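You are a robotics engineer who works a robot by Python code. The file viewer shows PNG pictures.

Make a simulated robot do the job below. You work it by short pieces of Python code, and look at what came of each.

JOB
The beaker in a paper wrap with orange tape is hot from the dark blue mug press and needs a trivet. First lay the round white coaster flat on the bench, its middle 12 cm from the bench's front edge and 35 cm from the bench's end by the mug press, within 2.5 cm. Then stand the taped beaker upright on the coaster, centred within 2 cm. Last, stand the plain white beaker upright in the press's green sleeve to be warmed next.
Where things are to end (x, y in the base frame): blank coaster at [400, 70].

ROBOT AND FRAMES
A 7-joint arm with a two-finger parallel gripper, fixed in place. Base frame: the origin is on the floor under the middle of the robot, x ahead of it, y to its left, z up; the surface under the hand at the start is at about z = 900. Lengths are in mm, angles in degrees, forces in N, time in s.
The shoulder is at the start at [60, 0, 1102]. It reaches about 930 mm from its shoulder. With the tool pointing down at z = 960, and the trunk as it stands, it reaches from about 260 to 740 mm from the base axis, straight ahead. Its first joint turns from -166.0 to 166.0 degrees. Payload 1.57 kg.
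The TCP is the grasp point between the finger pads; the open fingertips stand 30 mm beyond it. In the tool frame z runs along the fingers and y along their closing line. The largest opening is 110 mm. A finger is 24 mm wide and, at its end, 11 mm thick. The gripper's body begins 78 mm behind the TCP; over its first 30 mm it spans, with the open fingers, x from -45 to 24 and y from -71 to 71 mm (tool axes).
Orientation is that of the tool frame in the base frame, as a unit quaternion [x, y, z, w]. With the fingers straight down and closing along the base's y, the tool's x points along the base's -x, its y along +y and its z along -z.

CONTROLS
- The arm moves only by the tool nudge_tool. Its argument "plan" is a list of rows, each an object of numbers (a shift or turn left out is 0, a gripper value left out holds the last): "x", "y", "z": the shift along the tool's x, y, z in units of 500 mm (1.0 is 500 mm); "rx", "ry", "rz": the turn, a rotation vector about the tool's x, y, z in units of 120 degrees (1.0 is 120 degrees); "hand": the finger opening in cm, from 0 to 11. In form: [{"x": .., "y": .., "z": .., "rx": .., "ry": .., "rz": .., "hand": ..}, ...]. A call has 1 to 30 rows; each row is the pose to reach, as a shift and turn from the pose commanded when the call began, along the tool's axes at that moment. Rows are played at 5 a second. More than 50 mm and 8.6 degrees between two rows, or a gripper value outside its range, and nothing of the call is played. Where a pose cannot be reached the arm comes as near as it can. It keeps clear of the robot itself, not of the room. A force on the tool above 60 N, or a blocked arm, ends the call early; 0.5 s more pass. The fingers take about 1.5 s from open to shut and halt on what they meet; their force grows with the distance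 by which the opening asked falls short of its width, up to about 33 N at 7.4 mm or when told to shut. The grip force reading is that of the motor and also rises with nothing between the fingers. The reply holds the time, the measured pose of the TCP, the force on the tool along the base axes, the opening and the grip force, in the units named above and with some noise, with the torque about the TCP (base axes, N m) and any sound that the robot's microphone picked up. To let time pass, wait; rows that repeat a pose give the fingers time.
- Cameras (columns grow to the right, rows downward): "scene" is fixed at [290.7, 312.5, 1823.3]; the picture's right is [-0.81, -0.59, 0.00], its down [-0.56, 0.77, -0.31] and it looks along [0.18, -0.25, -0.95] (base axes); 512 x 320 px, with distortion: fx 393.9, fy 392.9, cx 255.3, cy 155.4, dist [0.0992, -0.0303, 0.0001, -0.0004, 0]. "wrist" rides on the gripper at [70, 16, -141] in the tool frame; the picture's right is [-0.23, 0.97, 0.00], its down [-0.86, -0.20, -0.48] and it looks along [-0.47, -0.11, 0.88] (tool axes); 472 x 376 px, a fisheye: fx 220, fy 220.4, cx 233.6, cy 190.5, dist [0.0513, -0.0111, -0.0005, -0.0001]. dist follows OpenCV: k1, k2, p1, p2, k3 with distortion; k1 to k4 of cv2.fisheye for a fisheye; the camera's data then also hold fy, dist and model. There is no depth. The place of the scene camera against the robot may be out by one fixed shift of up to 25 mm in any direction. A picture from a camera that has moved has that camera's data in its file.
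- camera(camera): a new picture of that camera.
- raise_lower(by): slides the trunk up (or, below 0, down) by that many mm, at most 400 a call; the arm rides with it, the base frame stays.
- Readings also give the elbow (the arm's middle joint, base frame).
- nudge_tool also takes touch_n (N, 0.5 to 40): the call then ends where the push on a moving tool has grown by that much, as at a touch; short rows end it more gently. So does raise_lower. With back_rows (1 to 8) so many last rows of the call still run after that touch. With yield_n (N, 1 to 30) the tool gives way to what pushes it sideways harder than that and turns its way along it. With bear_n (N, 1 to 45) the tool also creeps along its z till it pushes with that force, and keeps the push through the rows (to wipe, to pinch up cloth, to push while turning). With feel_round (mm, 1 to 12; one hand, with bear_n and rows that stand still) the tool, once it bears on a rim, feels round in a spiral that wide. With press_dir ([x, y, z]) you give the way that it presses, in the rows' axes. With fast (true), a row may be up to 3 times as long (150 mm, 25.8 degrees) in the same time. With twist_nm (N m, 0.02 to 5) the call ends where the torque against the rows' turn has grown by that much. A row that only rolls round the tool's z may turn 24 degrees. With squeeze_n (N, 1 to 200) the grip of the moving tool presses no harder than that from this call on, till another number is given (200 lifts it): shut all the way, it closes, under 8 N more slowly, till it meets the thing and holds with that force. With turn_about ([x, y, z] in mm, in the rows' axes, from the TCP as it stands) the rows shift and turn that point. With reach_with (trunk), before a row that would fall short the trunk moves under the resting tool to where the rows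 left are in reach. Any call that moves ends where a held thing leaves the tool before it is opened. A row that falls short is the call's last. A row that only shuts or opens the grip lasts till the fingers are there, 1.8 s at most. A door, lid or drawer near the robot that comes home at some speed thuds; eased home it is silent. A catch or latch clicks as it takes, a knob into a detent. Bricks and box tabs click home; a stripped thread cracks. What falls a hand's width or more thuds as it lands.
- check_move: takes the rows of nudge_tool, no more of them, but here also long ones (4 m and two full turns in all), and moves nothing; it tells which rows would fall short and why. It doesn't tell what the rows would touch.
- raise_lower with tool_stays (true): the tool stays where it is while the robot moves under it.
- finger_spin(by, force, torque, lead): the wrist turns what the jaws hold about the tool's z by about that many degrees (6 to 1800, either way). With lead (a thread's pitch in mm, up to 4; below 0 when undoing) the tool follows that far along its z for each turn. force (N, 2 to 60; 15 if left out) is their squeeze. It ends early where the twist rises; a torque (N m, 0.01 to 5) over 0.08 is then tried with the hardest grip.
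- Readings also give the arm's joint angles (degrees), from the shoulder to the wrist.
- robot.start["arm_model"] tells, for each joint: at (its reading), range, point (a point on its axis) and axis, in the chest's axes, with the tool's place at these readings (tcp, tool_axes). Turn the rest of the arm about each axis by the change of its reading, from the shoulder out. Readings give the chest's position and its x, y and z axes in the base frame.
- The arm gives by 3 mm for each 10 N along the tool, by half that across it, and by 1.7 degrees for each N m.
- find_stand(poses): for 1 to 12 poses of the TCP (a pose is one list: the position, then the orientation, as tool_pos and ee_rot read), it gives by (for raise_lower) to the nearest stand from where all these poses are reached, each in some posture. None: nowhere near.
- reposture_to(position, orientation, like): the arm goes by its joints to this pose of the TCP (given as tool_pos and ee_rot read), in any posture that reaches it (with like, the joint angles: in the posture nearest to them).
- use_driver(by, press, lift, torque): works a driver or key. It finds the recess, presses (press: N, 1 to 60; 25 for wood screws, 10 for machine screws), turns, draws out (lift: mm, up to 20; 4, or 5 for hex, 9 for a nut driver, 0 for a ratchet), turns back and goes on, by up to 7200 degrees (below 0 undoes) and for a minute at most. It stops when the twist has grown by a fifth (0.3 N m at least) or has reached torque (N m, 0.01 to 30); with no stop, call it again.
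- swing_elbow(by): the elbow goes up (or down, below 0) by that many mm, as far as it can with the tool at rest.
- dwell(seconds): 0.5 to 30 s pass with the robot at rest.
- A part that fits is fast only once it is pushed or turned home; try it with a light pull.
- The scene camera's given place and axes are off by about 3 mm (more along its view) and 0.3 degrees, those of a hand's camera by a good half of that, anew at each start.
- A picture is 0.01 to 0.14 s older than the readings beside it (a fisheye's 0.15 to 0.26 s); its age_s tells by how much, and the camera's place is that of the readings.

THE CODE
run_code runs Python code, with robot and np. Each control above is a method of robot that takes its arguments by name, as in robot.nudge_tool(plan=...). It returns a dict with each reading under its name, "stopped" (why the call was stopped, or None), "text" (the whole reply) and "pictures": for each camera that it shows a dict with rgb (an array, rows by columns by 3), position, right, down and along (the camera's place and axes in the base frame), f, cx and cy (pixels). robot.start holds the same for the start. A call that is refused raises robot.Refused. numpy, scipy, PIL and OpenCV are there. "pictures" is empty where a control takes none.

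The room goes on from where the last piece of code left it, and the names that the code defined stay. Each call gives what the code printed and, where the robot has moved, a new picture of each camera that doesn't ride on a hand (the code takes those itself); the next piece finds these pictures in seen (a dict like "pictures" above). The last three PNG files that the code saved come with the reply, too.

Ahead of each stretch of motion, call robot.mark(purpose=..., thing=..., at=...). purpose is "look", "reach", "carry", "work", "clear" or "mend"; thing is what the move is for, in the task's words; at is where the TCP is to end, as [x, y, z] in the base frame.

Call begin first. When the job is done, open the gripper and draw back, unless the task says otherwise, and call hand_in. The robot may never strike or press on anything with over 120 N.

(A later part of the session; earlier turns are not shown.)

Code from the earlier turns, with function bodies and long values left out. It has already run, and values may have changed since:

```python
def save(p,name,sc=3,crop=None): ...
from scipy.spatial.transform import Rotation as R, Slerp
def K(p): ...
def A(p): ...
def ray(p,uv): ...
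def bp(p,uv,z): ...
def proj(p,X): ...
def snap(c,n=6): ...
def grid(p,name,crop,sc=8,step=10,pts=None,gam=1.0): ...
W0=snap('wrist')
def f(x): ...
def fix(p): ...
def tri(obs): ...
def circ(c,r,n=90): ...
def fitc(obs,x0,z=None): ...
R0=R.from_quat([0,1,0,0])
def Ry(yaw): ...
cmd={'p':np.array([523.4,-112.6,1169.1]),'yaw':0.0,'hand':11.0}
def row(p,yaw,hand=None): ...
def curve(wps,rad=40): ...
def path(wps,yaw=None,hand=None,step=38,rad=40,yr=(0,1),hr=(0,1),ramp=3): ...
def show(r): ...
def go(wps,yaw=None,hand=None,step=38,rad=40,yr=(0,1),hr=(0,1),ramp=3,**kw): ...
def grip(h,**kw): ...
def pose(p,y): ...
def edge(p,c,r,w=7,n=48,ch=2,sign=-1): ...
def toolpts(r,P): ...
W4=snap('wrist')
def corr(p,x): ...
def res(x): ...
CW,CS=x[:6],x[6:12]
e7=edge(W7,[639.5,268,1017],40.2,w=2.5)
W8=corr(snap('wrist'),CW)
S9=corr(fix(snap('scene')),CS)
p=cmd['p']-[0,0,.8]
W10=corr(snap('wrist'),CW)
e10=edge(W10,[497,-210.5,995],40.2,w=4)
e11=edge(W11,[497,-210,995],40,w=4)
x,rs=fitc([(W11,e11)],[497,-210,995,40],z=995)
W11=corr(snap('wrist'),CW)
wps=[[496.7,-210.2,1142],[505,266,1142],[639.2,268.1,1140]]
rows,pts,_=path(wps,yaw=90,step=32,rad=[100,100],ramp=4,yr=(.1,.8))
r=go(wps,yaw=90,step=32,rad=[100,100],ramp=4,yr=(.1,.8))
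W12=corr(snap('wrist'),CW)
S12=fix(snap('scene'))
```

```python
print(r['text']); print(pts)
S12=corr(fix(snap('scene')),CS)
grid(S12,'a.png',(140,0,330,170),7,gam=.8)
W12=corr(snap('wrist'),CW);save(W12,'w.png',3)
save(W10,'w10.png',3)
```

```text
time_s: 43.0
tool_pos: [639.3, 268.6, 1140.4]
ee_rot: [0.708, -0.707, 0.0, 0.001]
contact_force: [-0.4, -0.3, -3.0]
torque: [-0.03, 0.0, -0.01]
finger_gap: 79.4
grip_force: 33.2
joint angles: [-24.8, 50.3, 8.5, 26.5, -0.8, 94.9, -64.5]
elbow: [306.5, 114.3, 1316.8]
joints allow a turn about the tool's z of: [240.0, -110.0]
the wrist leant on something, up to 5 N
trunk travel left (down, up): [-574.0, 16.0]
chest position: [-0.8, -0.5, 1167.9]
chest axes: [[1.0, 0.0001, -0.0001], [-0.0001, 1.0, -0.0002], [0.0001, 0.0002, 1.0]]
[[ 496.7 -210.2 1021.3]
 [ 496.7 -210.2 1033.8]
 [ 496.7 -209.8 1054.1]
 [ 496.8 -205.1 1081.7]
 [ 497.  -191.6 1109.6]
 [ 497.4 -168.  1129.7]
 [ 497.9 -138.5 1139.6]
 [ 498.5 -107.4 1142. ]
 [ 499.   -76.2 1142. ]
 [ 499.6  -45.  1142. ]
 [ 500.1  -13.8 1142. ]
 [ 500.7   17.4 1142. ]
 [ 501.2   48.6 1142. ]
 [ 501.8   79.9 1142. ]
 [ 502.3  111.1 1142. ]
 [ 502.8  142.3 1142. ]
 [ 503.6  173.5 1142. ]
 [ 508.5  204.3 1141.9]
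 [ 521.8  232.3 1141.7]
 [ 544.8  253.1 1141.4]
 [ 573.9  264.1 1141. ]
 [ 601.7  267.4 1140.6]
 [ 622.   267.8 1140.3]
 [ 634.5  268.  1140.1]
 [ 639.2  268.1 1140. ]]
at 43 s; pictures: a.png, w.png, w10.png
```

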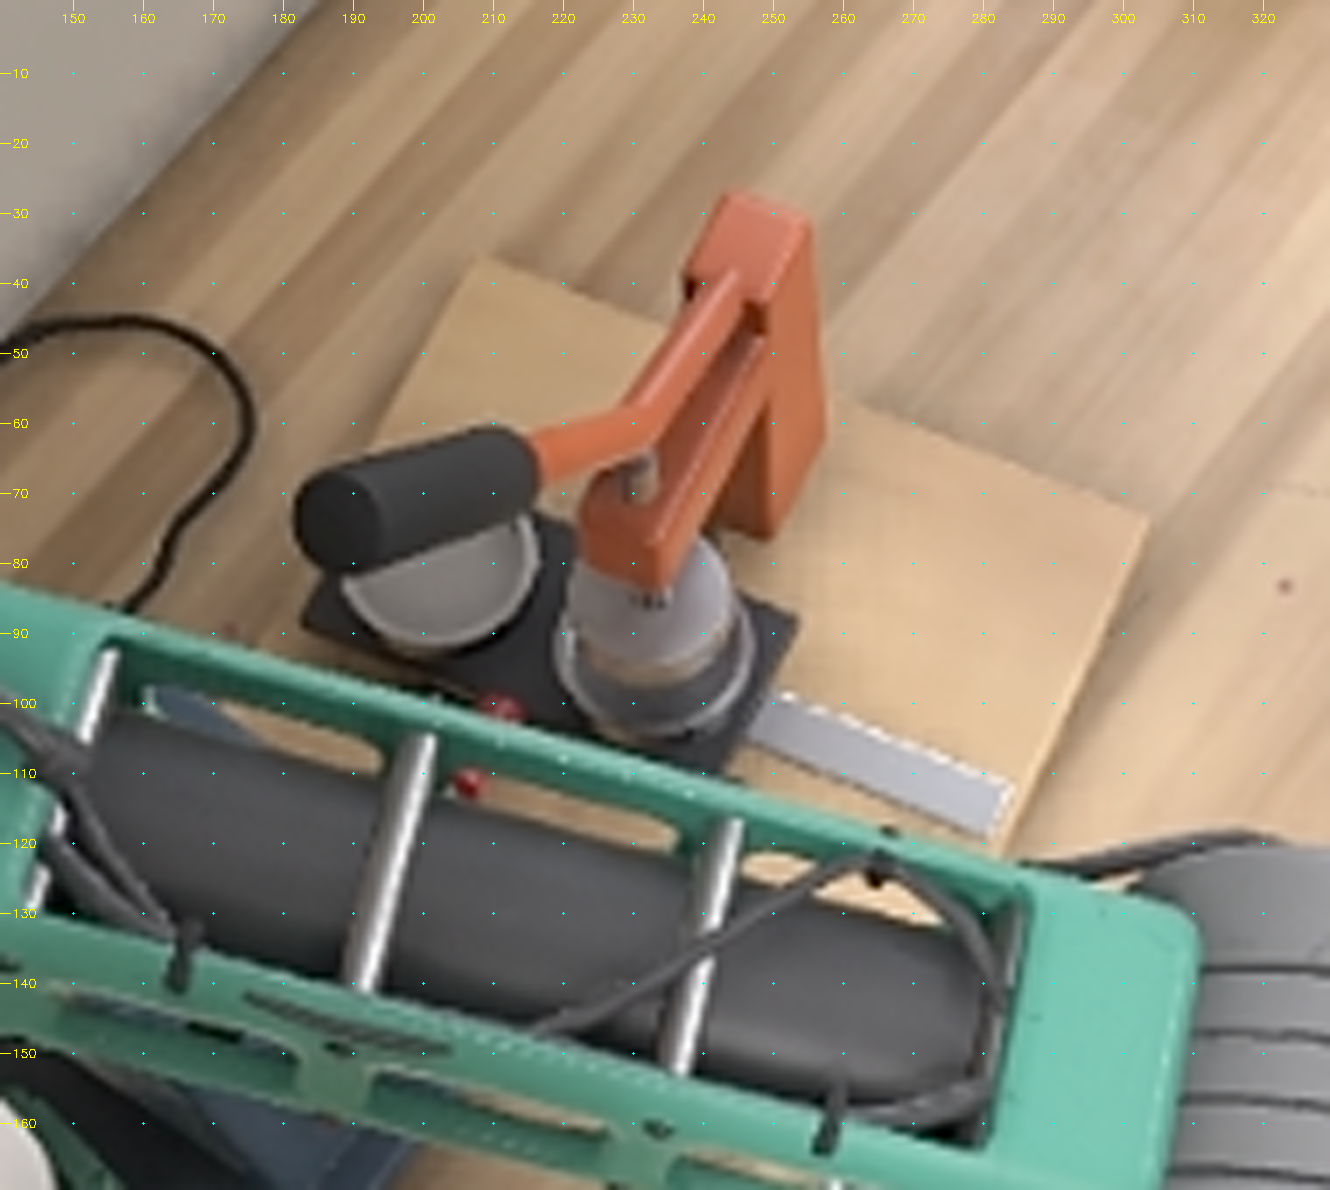

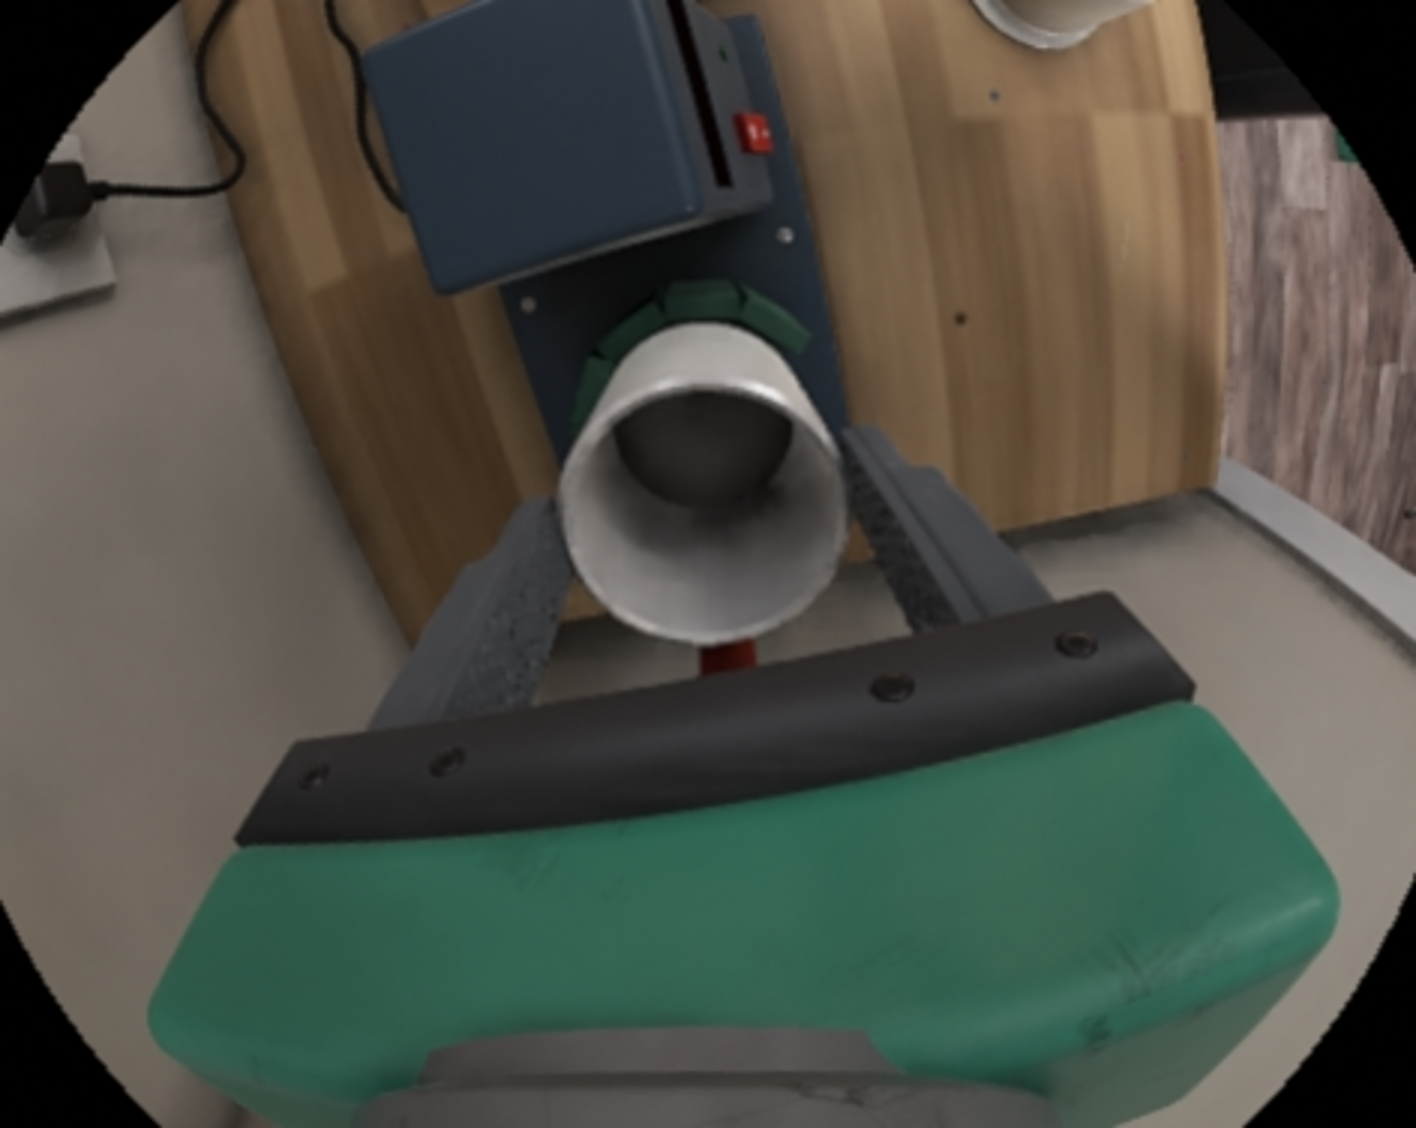

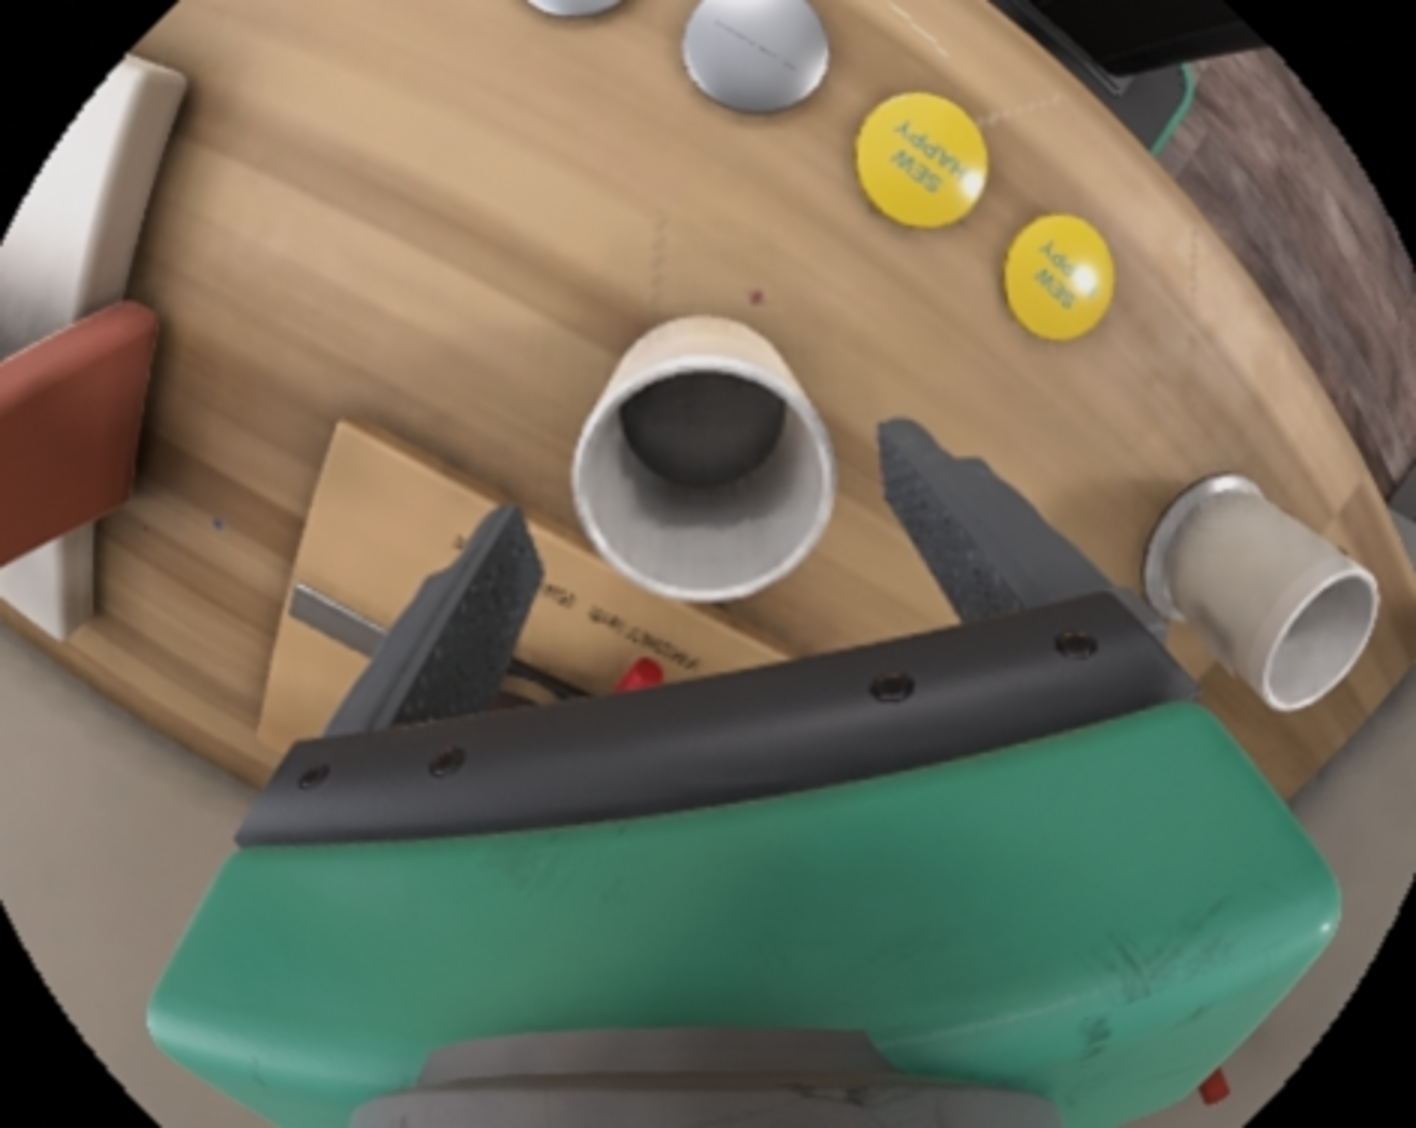

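```python
def show(r): print('\n'.join(l for l in r['text'].split('\n') if not l.startswith(('chest','trunk'))))
def blob(p,uv,rad=4,sign=1):
    u,v=np.round(uv).astype(int);im=sign*p['rgb'][v-rad:v+rad+1,u-rad:u+rad+1].astype(float).mean(2)
    w=np.clip(im-(im.max()+np.median(im))/2,0,None);yy,xx=np.mgrid[-rad:rad+1,-rad:rad+1]
    return np.array([u+(w*xx).sum()/w.sum(),v+(w*yy).sum()/w.sum()])
def rigid(a,b):
    a=np.array(a)[:,:2];b=np.array(b)[:,:2];A_=a-a.mean(0);B_=b-b.mean(0)
    th=np.arctan2((A_[:,0]*B_[:,1]-A_[:,1]*B_[:,0]).sum(),(A_*B_).sum());M=np.array([[np.cos(th),-np.sin(th)],[np.sin(th),np.cos(th)]])
    return np.degrees(th),(lambda p:(np.array(p)[...,:2]-a.mean(0))@M.T+b.mean(0)),B_-A_@M.T
a=[bp(W8,blob(W8,u),922)[0] for u in((174.3,94.5),(262,72.5))]+list(bp(W8,[[269,104.3],[265.5,111]],1008))
b=[bp(W12,blob(W12,u),922)[0] for u in((175.5,101),(261.3,78))]+list(bp(W12,[[270,111.3],[266.5,118]],1008))
th,T,rs=rigid(a,b);print(th,T([639.5,268.3]),rs)
a=[bp(S9,blob(S9,u,3),922)[0] for u in((181.2,176.2),(139.4,226.8))]
b=[bp(S12,blob(S12,u,3),922)[0] for u in((178.6,178.4),(137.6,230))]
th,T,rs=rigid(a,b);print(th,T([639.5,268.3]),rs)
c=T([639.5,268.3])
grid(W12,'b.png',(160,60,300,170),8,step=20,gam=.6,pts=proj(W12,circ([*c,1008],48)))
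grid(W8,'a.png',(160,60,300,170),8,step=20,gam=.6,pts=proj(W8,circ([639.5,268.3,1008],48)))
for z in (1150,1200,1250,1300): print(bp(S12,[[188,74.5],[210,68],[231,60.5]],z))
print('old board',bp(S9,[[248.5,93.3],[309,18.5],[176.5,45.3]],912),'new',bp(S12,[[208,36],[303.3,73.5],[283,120]],912))
```

```text
0.9895235763678912 [640.  278.1] [[ 0.4 -0.3]
 [ 0.3 -0.3]
 [-0.5  0.3]
 [-0.3  0.3]]
1.3277730400210737 [639.3 277.3] [[-0.   0.1]
 [ 0.  -0.1]]
[[ 624.4   57.3 1150. ]
 [ 599.    21.4 1150. ]
 [ 576.1  -15.5 1150. ]]
[[ 599.8   74.7 1200. ]
 [ 576.3   41.5 1200. ]
 [ 555.1    7.3 1200. ]]
[[ 575.3   92.1 1250. ]
 [ 553.7   61.6 1250. ]
 [ 534.2   30.1 1250. ]]
[[ 550.7  109.5 1300. ]
 [ 531.    81.6 1300. ]
 [ 513.2   52.9 1300. ]]
old board [[ 582.5  -74.   912. ]
 [ 581.  -350.2  912. ]
 [ 819.7  -75.6  912. ]] new [[ 770.  -147.4  912. ]
 [ 500.3 -202.9  912. ]
 [ 468.6  -64.6  912. ]]
at 43 s; pictures: b.png, a.png
```

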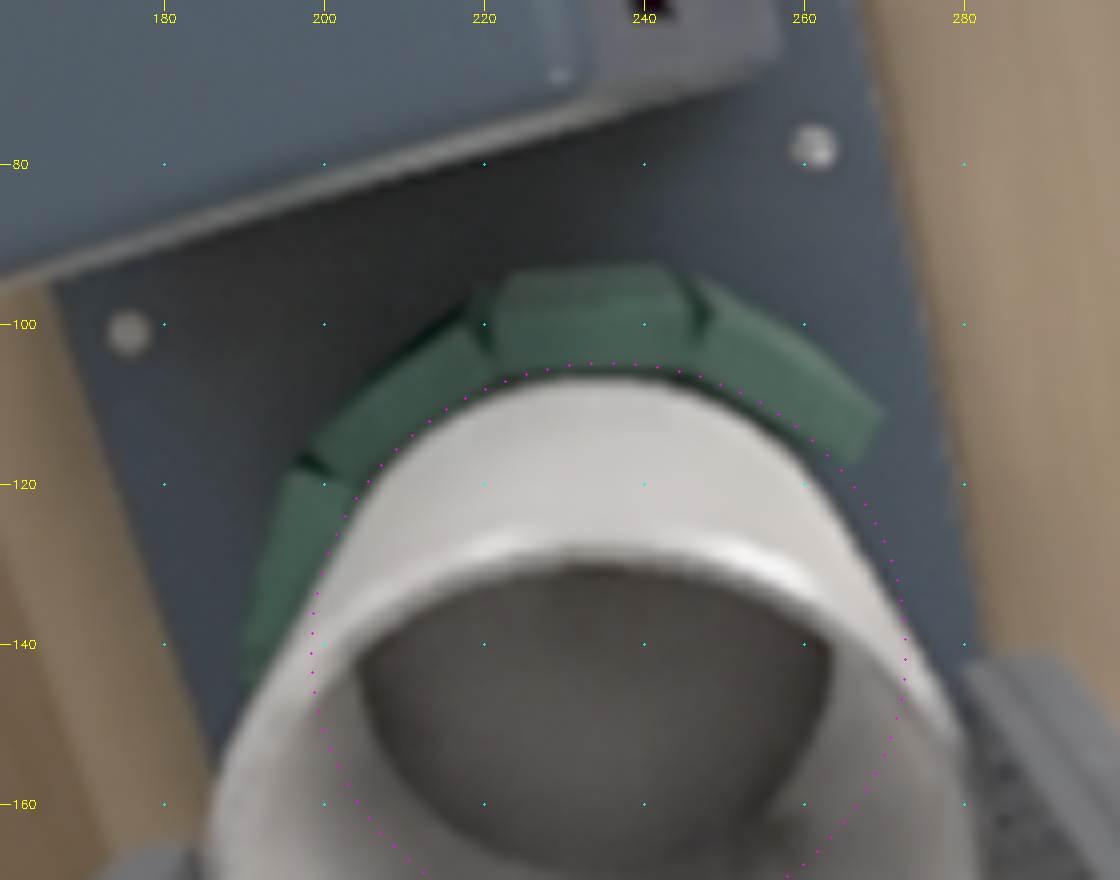

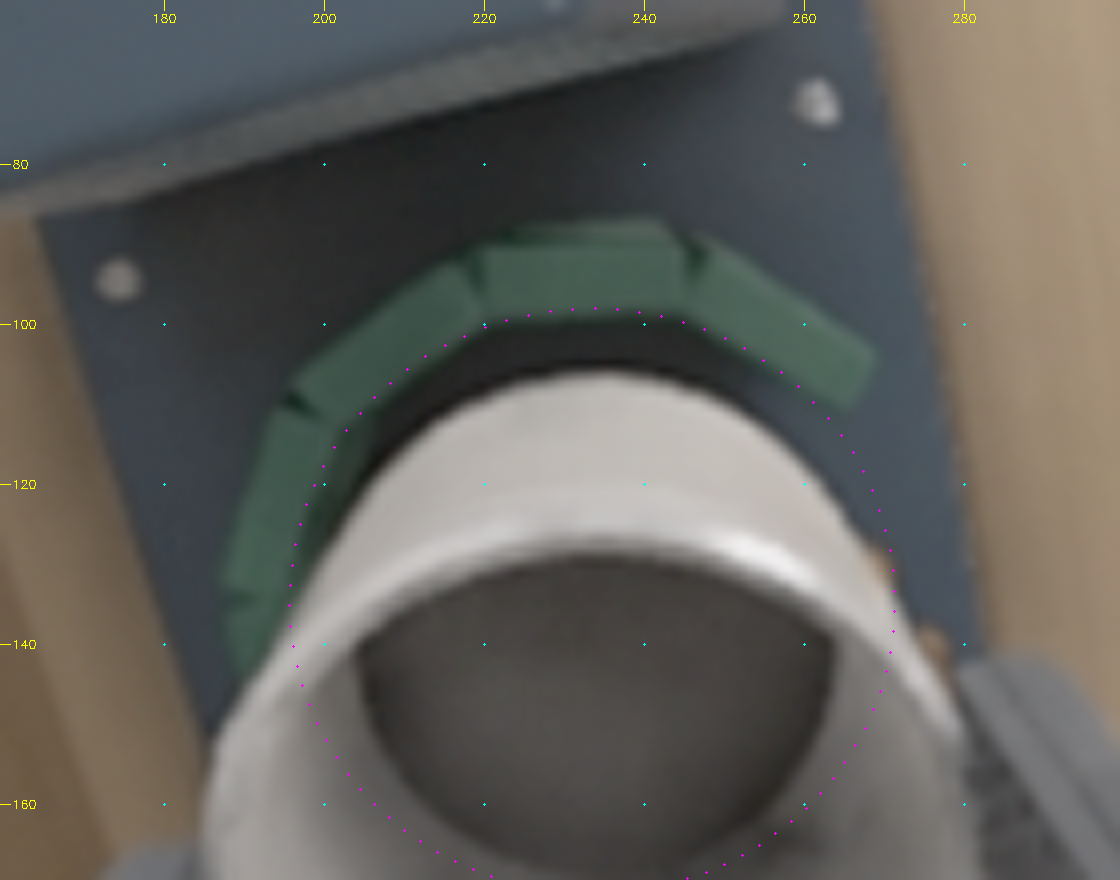

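```python
robot.mark(purpose='carry',thing='plain white beaker',at=[639.6,277.7,1038.5])
rows=[row([639.2,271.5,1139.5],90),row([639.2,275.3,1137.5],90),row([639.2,277.2,1134],90)]+[row([639.2,277.2,z],90) for z in list(np.arange(1129,1043,-5))+[1041.5,1040,1038.8,1037.8,1036.8,1035.8,1034.8,1033.8]]
r=robot.nudge_tool(plan=rows,touch_n=3.5);show(r)
cmd['p']=np.array([639.2,277.2,r['tool_pos'][2]-1.1 if r['stopped'] else 1033.8])
W13=corr(snap('wrist'),CW)
grid(W13,'b.png',(130,80,340,250),6,step=20,gam=.7,pts=e7)
```

```text
time_s: 49.1
tool_pos: [641.1, 276.7, 1040.1]
ee_rot: [0.708, -0.706, 0.0, 0.001]
contact_force: [-0.5, -0.3, -1.4]
torque: [0.01, 0.01, 0.01]
finger_gap: 79.4
grip_force: 33.0
joint angles: [-25.6, 47.2, 18.3, 33.8, 0.4, 81.0, -64.8]
elbow: [304.9, 117.9, 1304.6]
joints allow a turn about the tool's z of: [230.0, -100.0]
stopped in row 28: the force on the tool changed by as much as was asked; the commanded pose now lies on the row's line, as far along as the tool got
at 49 s; pictures: scene, b.png
```

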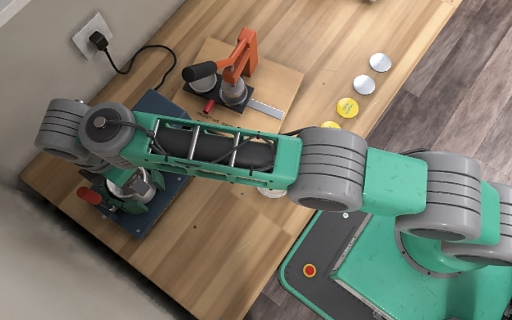

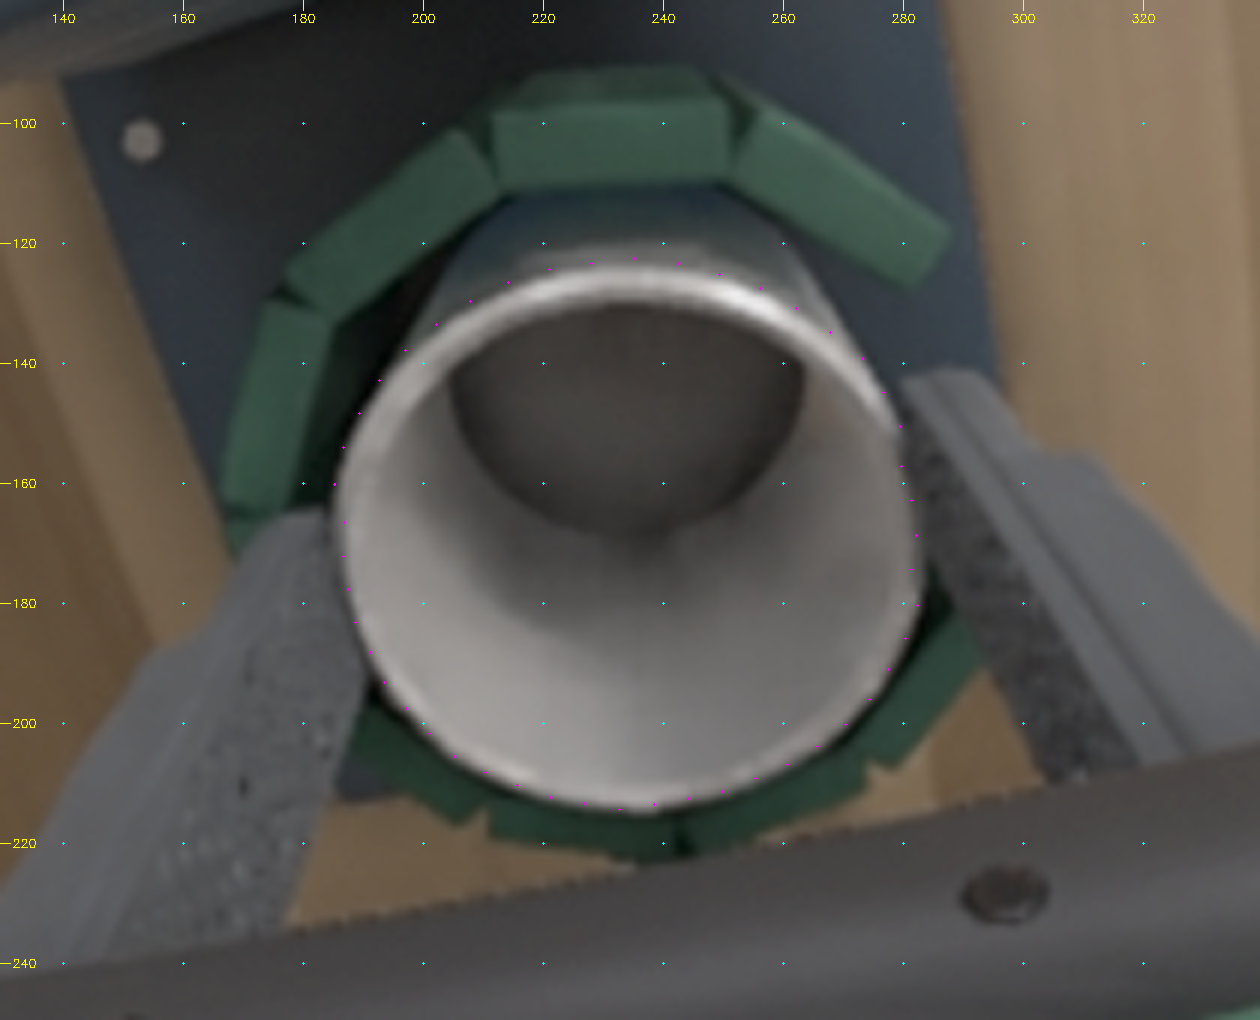

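```python
S13=corr(fix(snap('scene')),CS)
grid(S13,'a.png',(160,10,330,200),6,gam=.8)
W0c=corr(W0,CW);W4c=corr(W4,CW)
grid(W0c,'b.png',(0,120,300,290),5,gam=.8)
grid(W4c,'c.png',(0,130,130,330),6,gam=.7)
```

```text
at 49 s; pictures: a.png, b.png, c.png
```

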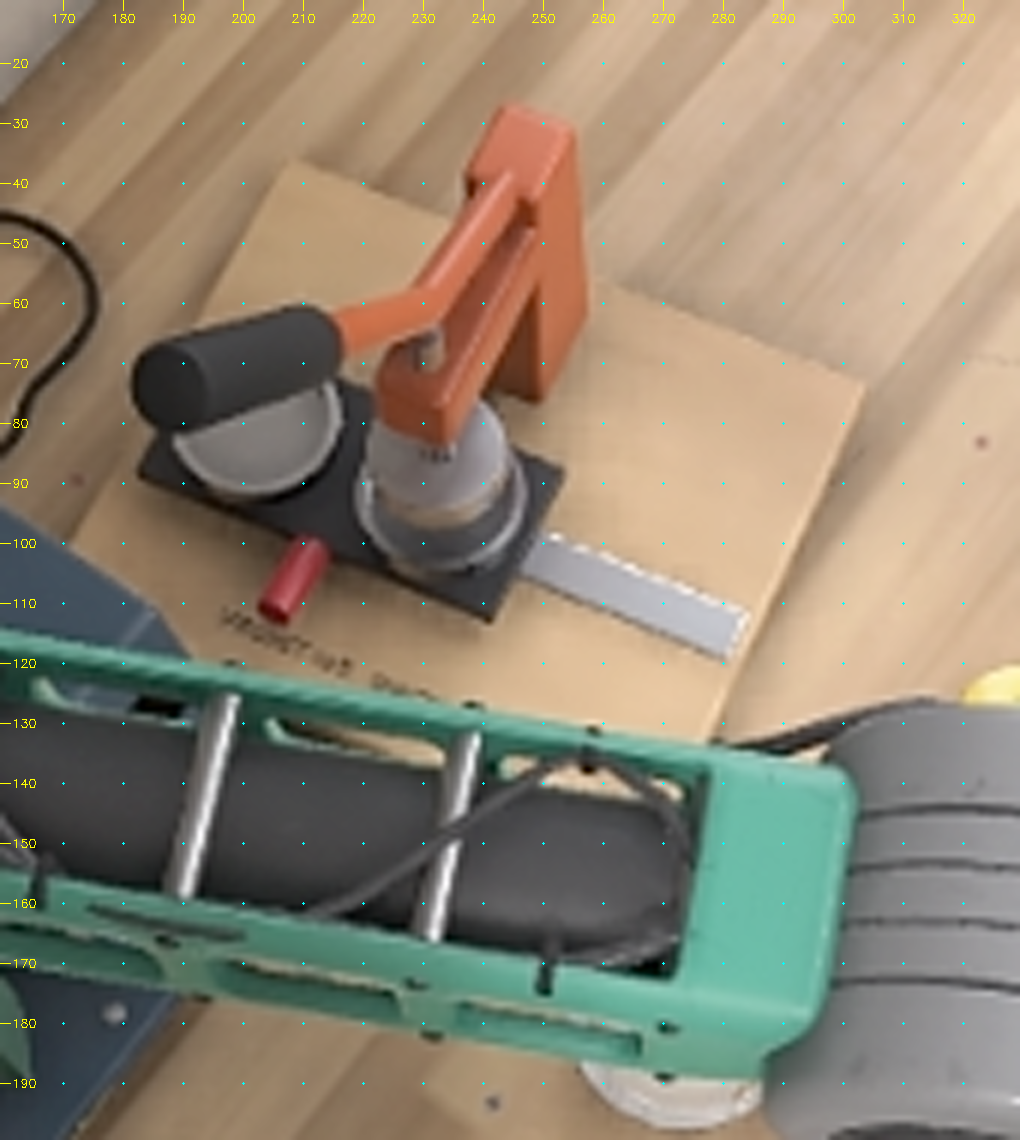

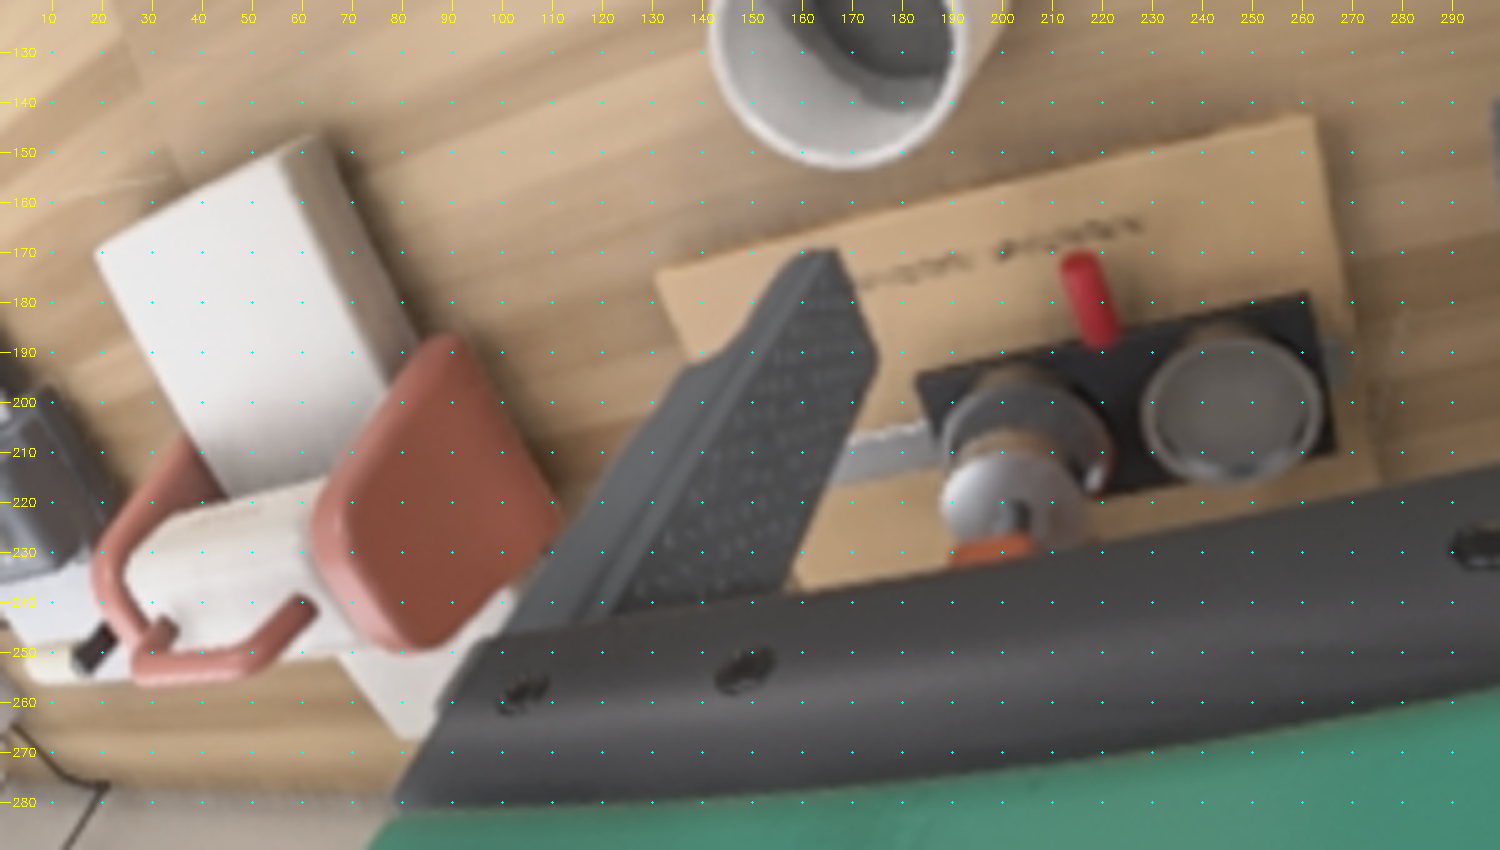

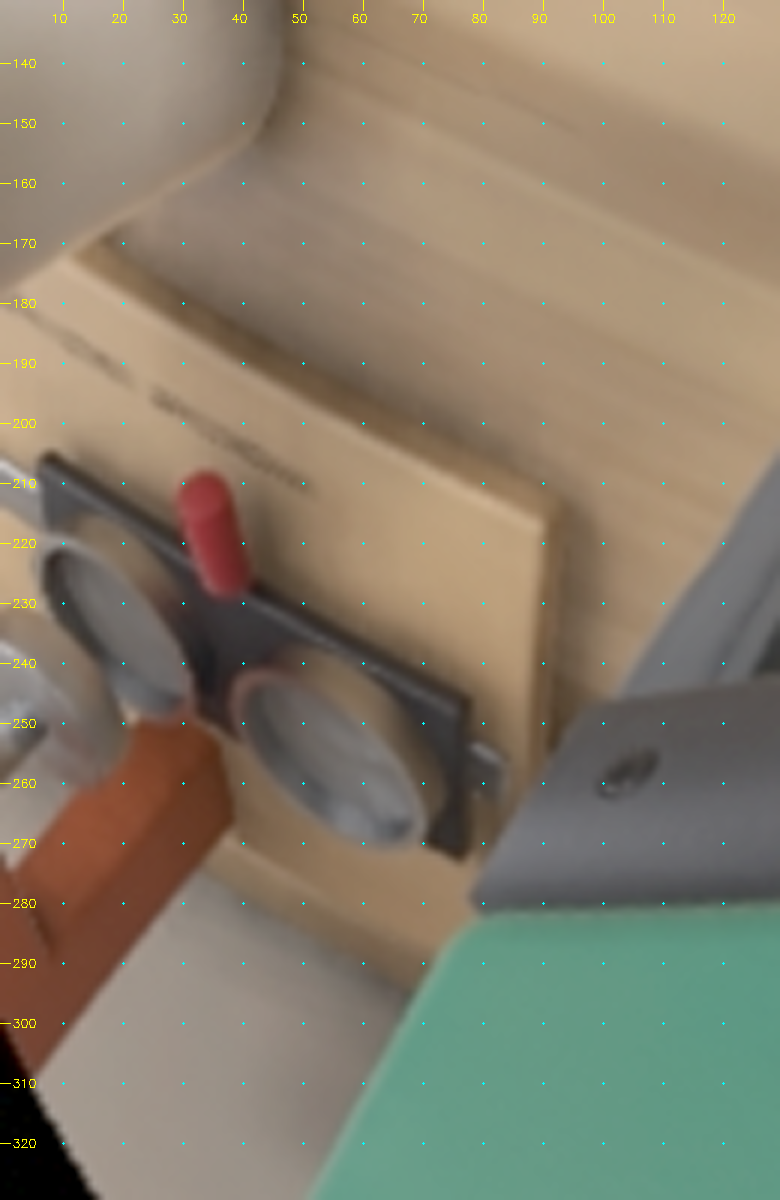

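```python
print('corner',tri([(S9,(248.7,93.3)),(W0c,(262,142.5)),(W4c,(90.5,217))]))
print('corner2',tri([(S9,(309.3,18.3)),(W0c,(130.5,174.3)),(W10,(112.5,140.5))]))
print('cutter',tri([(W0c,(89,187)),(W10,(49,101))]),tri([(W0c,(63,146.5)),(W10,(61.5,25))]),bp(W0c,[[113,225]],900))
zb=915
old=bp(S9,[[248.7,93.3],[309.3,18.3],[176.5,45.3]],zb);print(old)
new=bp(S13,[[208,35.7],[303.5,73.3],[277.5,132],[171.5,99.5]],zb);print(new)
print('column old',bp(S9,[[225,24.7],[210.5,16],[231,17.5]],zb),'new',bp(S13,[[249.7,76.7],[257.5,61]],zb))
print('slide old',bp(S9,[[231,73.3],[208.3,58],[268.5,29.3]],925),'new',bp(S13,[[182.3,88.3],[241.3,113],[253.5,88]],925))
```

```text
corner (array([580.8, -73.5, 912.2]), [array([0.2, 0.5]), array([-0. ,  0.6]), array([-0.3,  0.1])])
corner2 (array([ 578.2, -348.6,  916.6]), [array([0.5, 0.1]), array([0.4, 0.6]), array([ 0.2, -0.2])])
cutter (array([ 582.1, -485.1,  900. ]), [array([ 0.4, -0.4]), array([-0.8,  0.2])]) (array([ 468. , -491.3,  915.3]), [array([ 0.1, -0.2]), array([-0.3,  0.1])]) [[ 699.4 -477.9  900. ]]
[[ 581.1  -73.1  915. ]
 [ 579.8 -349.1  915. ]
 [ 818.   -74.4  915. ]]
[[ 769.  -146.7  915. ]
 [ 499.6 -202.1  915. ]
 [ 460.8  -29.   915. ]
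 [ 728.9   55.6  915. ]]
column old [[ 752.9 -200.5  915. ]
 [ 801.  -199.3  915. ]
 [ 753.3 -228.1  915. ]] new [[ 607.  -113.   915. ]
 [ 617.5 -162.1  915. ]]
slide old [[ 648.2  -88.4  925. ]
 [ 722.4  -89.5  925. ]
 [ 645.7 -251.3  925. ]] new [[722.   18.1 925. ]
 [561.  -14.5 925. ]
 [576.9 -88.2 925. ]]
at 49 s; pictures: none, as the robot has not moved
```

```python
def rot(th): c,s=np.cos(np.radians(th)),np.sin(np.radians(th));return np.array([[c,-s],[s,c]])
B0=np.array([699.3,-211.8,-0.3]);B1=np.array([610.2,-57.9,-78.3])
def b2w(B,p): return B[:2]+np.array(p,float)@rot(B[2]).T
def outline(B,z=914):
    c=np.array([[-119,-138],[-119,138],[119,138],[119,-138],[-119,-138]]);P=np.concatenate([np.linspace(c[i],c[i+1],50) for i in range(4)]);return np.c_[b2w(B,P),np.full(200,z)]
robot.mark(purpose='clear',thing='plain white beaker',at=[640,277,1039])
p=cmd['p']-[0,0,.6]
r=robot.nudge_tool(plan=[row(p,90),row(p,90,9.6)]);show(r);cmd['p']=p;cmd['hand']=9.6
assert r['finger_gap']>92
st=b2w(B1,[-144,-110]);print(st)
robot.mark(purpose='mend',thing='badge press',at=[*map(float,st),934])
r=go([[639.2,277.2,1085],[485,230,1075],[*st,1010],[*st,975]],yaw=11.7,hand=0,step=32,rad=[30,60,30],yr=(.2,.7),hr=(.18,.7))
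cmd['p']=np.array(r['tool_pos'])-[.4,.3,.6]
W14=corr(snap('wrist'),CW);grid(W14,'w.png',(0,0,472,376),3,step=40,pts=proj(W14,outline(B1)))
S14=corr(fix(snap('scene')),CS);grid(S14,'a.png',(60,0,360,245),5,step=20,pts=np.r_[proj(S14,outline(B1)),proj(S14,outline(B0))])
```

```text
time_s: 49.9
tool_pos: [639.2, 276.6, 1037.8]
ee_rot: [0.707, -0.707, 0.001, -0.001]
contact_force: [0.8, 0.1, 0.3]
torque: [0.0, -0.01, 0.01]
finger_gap: 96.2
grip_force: 0.1
joint angles: [-25.5, 46.6, 18.7, 34.2, -0.1, 80.3, -64.4]
elbow: [309.1, 115.5, 1304.3]
joints allow a turn about the tool's z of: [230.0, -100.0]
[473.3  60.8]
time_s: 54.8
tool_pos: [474.4, 60.8, 975.3]
ee_rot: [-0.102, 0.995, 0.0, 0.001]
contact_force: [0.2, -0.2, 0.1]
torque: [0.0, -0.01, -0.02]
finger_gap: 0.0
grip_force: 26.1
joint angles: [-8.4, -6.9, 45.1, 90.7, 0.1, 51.1, -3.4]
elbow: [164.5, 17.7, 1424.6]
joints allow a turn about the tool's z of: [170.0, -160.0]
at 55 s; pictures: scene, w.png, a.png
```

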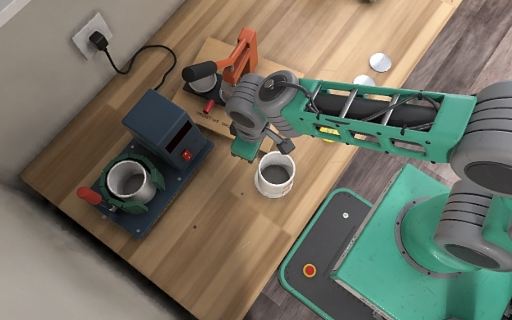

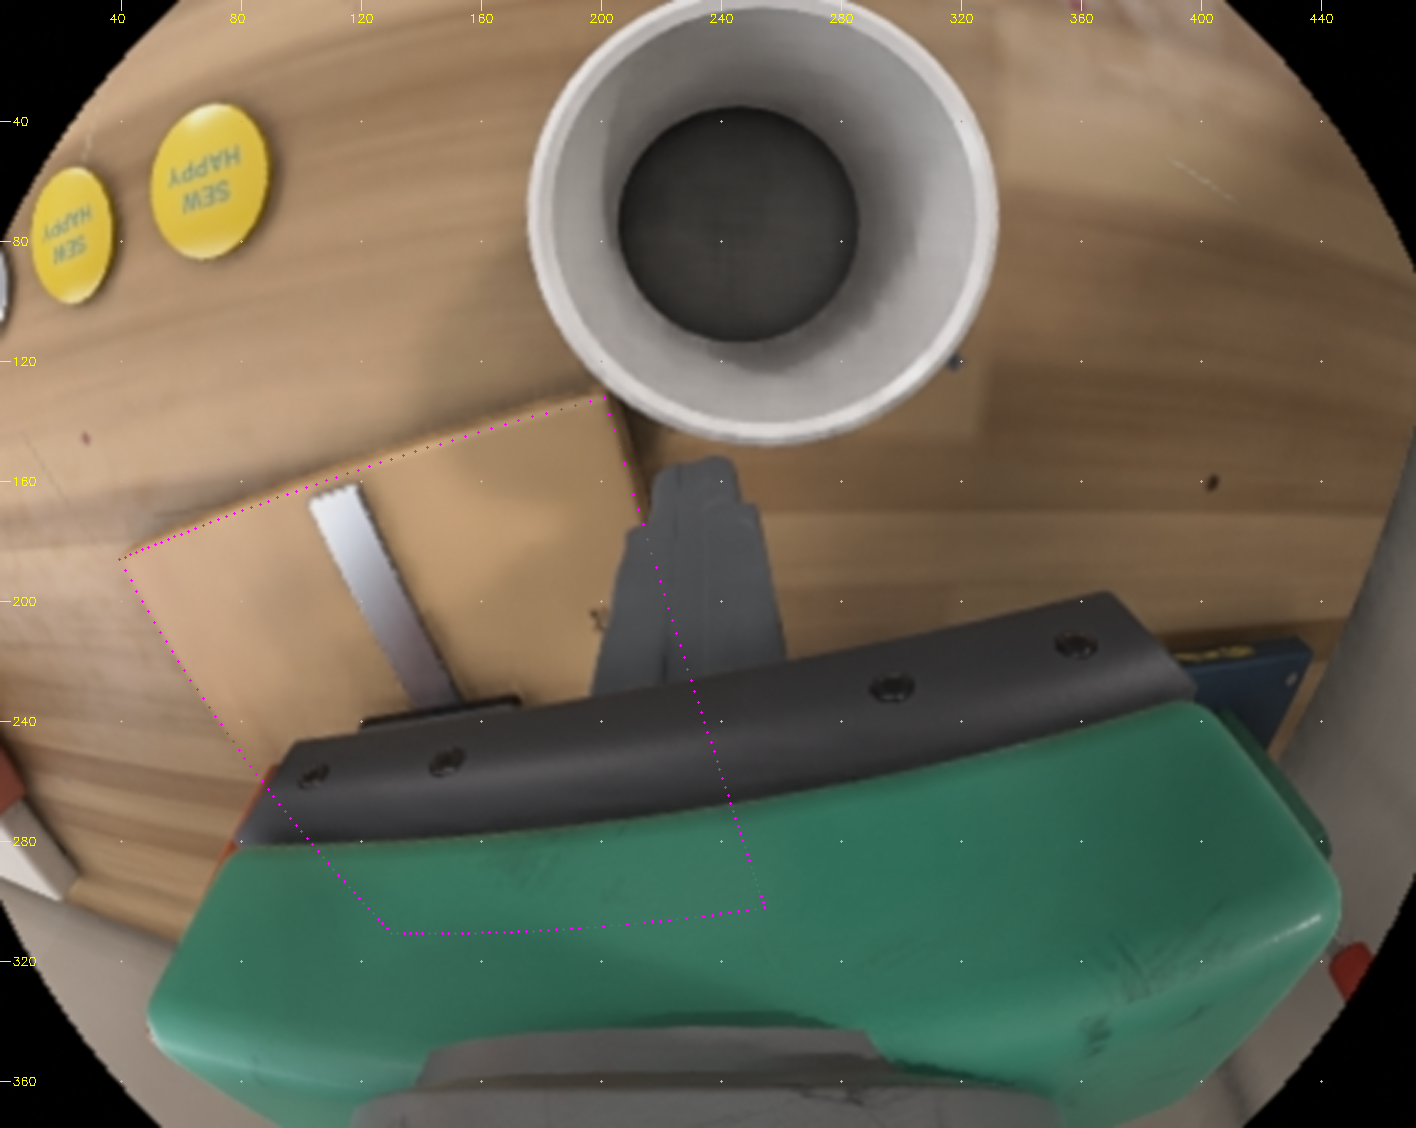

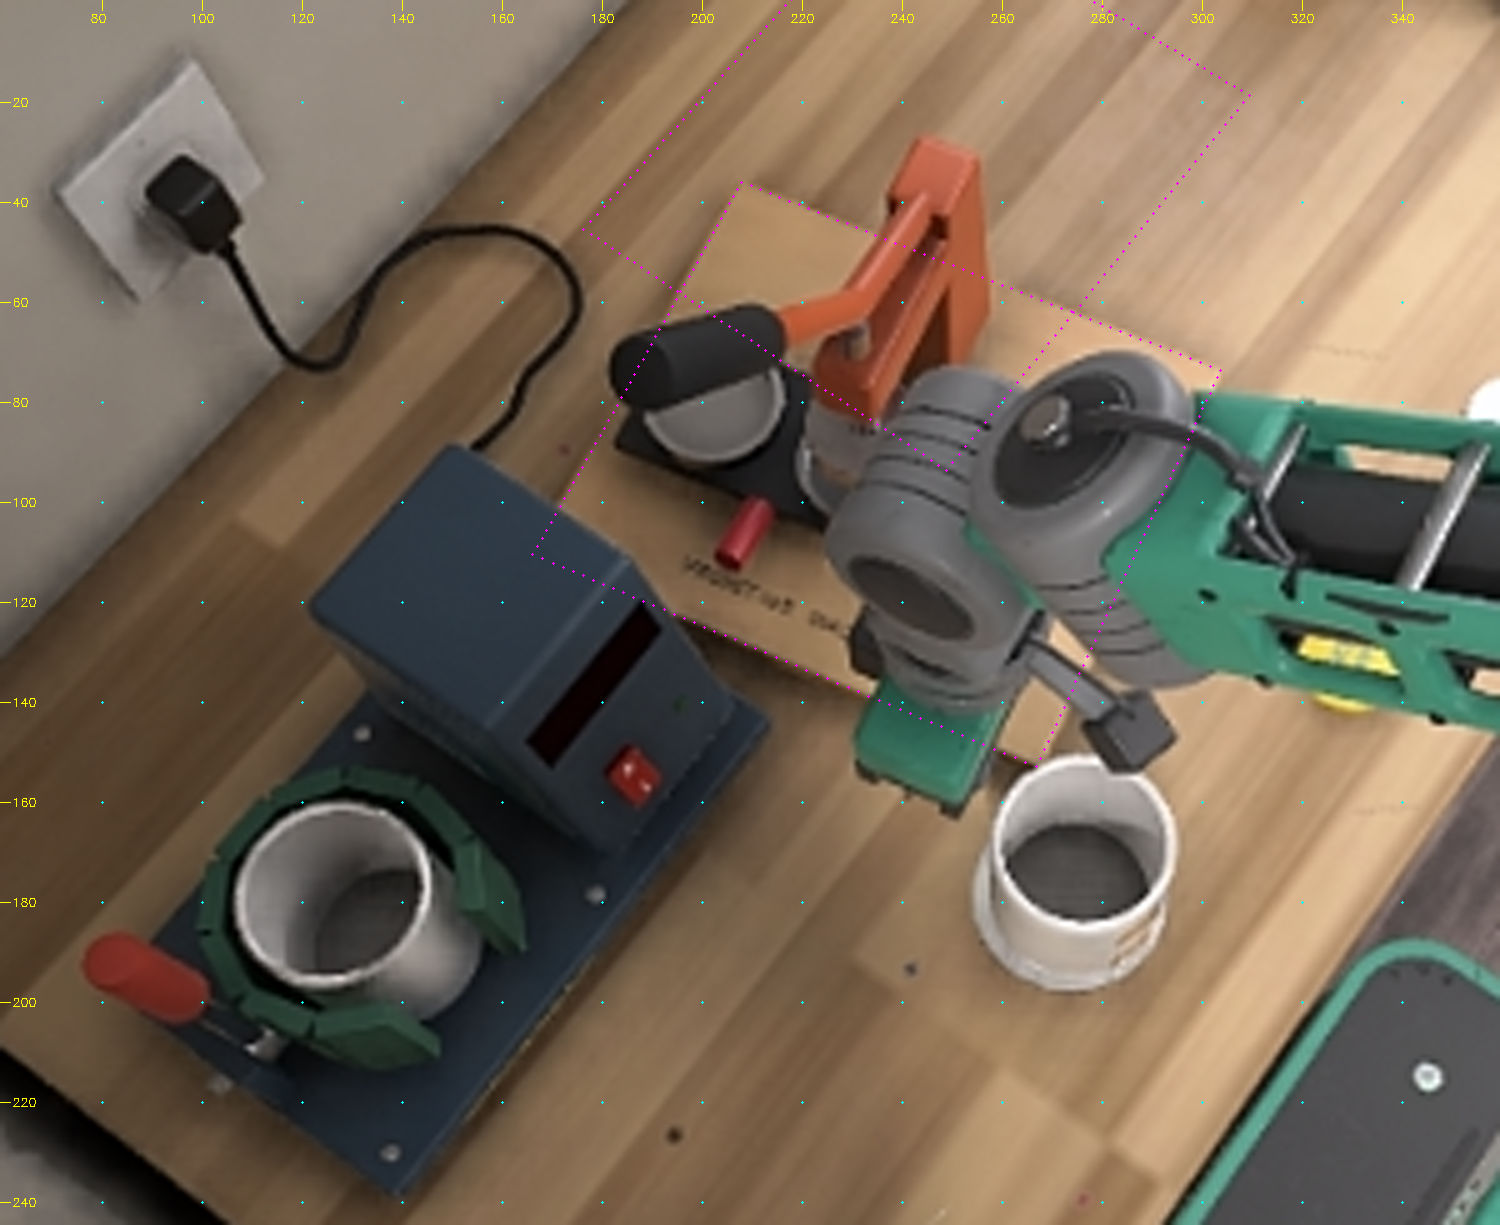

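```python
def arc(Ba,Bb,f):
    dth=Bb[2]-Ba[2];pole=np.linalg.solve(np.eye(2)-rot(dth),Bb[:2]-rot(dth)@Ba[:2])
    return np.r_[pole+rot(dth*f)@(Ba[:2]-pole),Ba[2]+dth*f]
LP=np.array([-131,-110.]);ZP=933.5
full=[row([*b2w(arc(B1,B0,f),LP),ZP],arc(B1,B0,f)[2]+90) for f in np.linspace(0,1,12)]
print(robot.check_move(plan=full)['text'])
cmd['p']=np.array([*st,975])
fs=np.linspace(0,.25,13)[1:]
end=[*b2w(arc(B1,B0,fs[-1]),LP),ZP]
robot.mark(purpose='mend',thing='badge press',at=list(map(float,end)))
rows=[row([*st,z],11.7) for z in (968,957,946,938)]+[row([*b2w(B1,[u,-110]),z],11.7) for u,z in((-142,934.3),(-137,ZP),(-131,ZP))]
rows+=[row([*b2w(arc(B1,B0,f),LP),ZP],arc(B1,B0,f)[2]+90) for f in fs]
r=robot.nudge_tool(plan=rows,touch_n=30);show(r)
def sync(r,end,yaw):
    if r['stopped']:
        cmd['p']=np.array(r['tool_pos']);cmd['yaw']=(R.from_quat(r['ee_rot'])*R0.inv()).as_rotvec(degrees=True)[2]
    else: cmd['p']=np.array(end);cmd['yaw']=yaw
Bn=arc(B1,B0,fs[-1]);sync(r,end,Bn[2]+90)
def look(Bn):
    global Wn,Sn
    Wn=corr(snap('wrist'),CW);grid(Wn,'w.png',(0,0,472,376),3,step=20,pts=proj(Wn,outline(Bn)))
    Sn=corr(fix(snap('scene')),CS);grid(Sn,'a.png',(110,0,400,215),5,step=10,pts=np.r_[proj(Sn,outline(Bn)),proj(Sn,outline(B0))[::3]])
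look(Bn)
```

```text
every row is in reach
time_s: 61.3
tool_pos: [449.0, -44.9, 935.2]
ee_rot: [-0.267, 0.964, 0.009, -0.001]
contact_force: [-5.3, 17.5, 6.5]
torque: [0.32, 0.08, -0.15]
finger_gap: 0.0
grip_force: 25.9
joint angles: [7.6, -7.6, 48.0, 95.5, -1.3, 44.6, -37.7]
elbow: [168.6, -13.8, 1419.3]
joints allow a turn about the tool's z of: [210.0, -130.0]
at 61 s; pictures: scene, w.png, a.png
```

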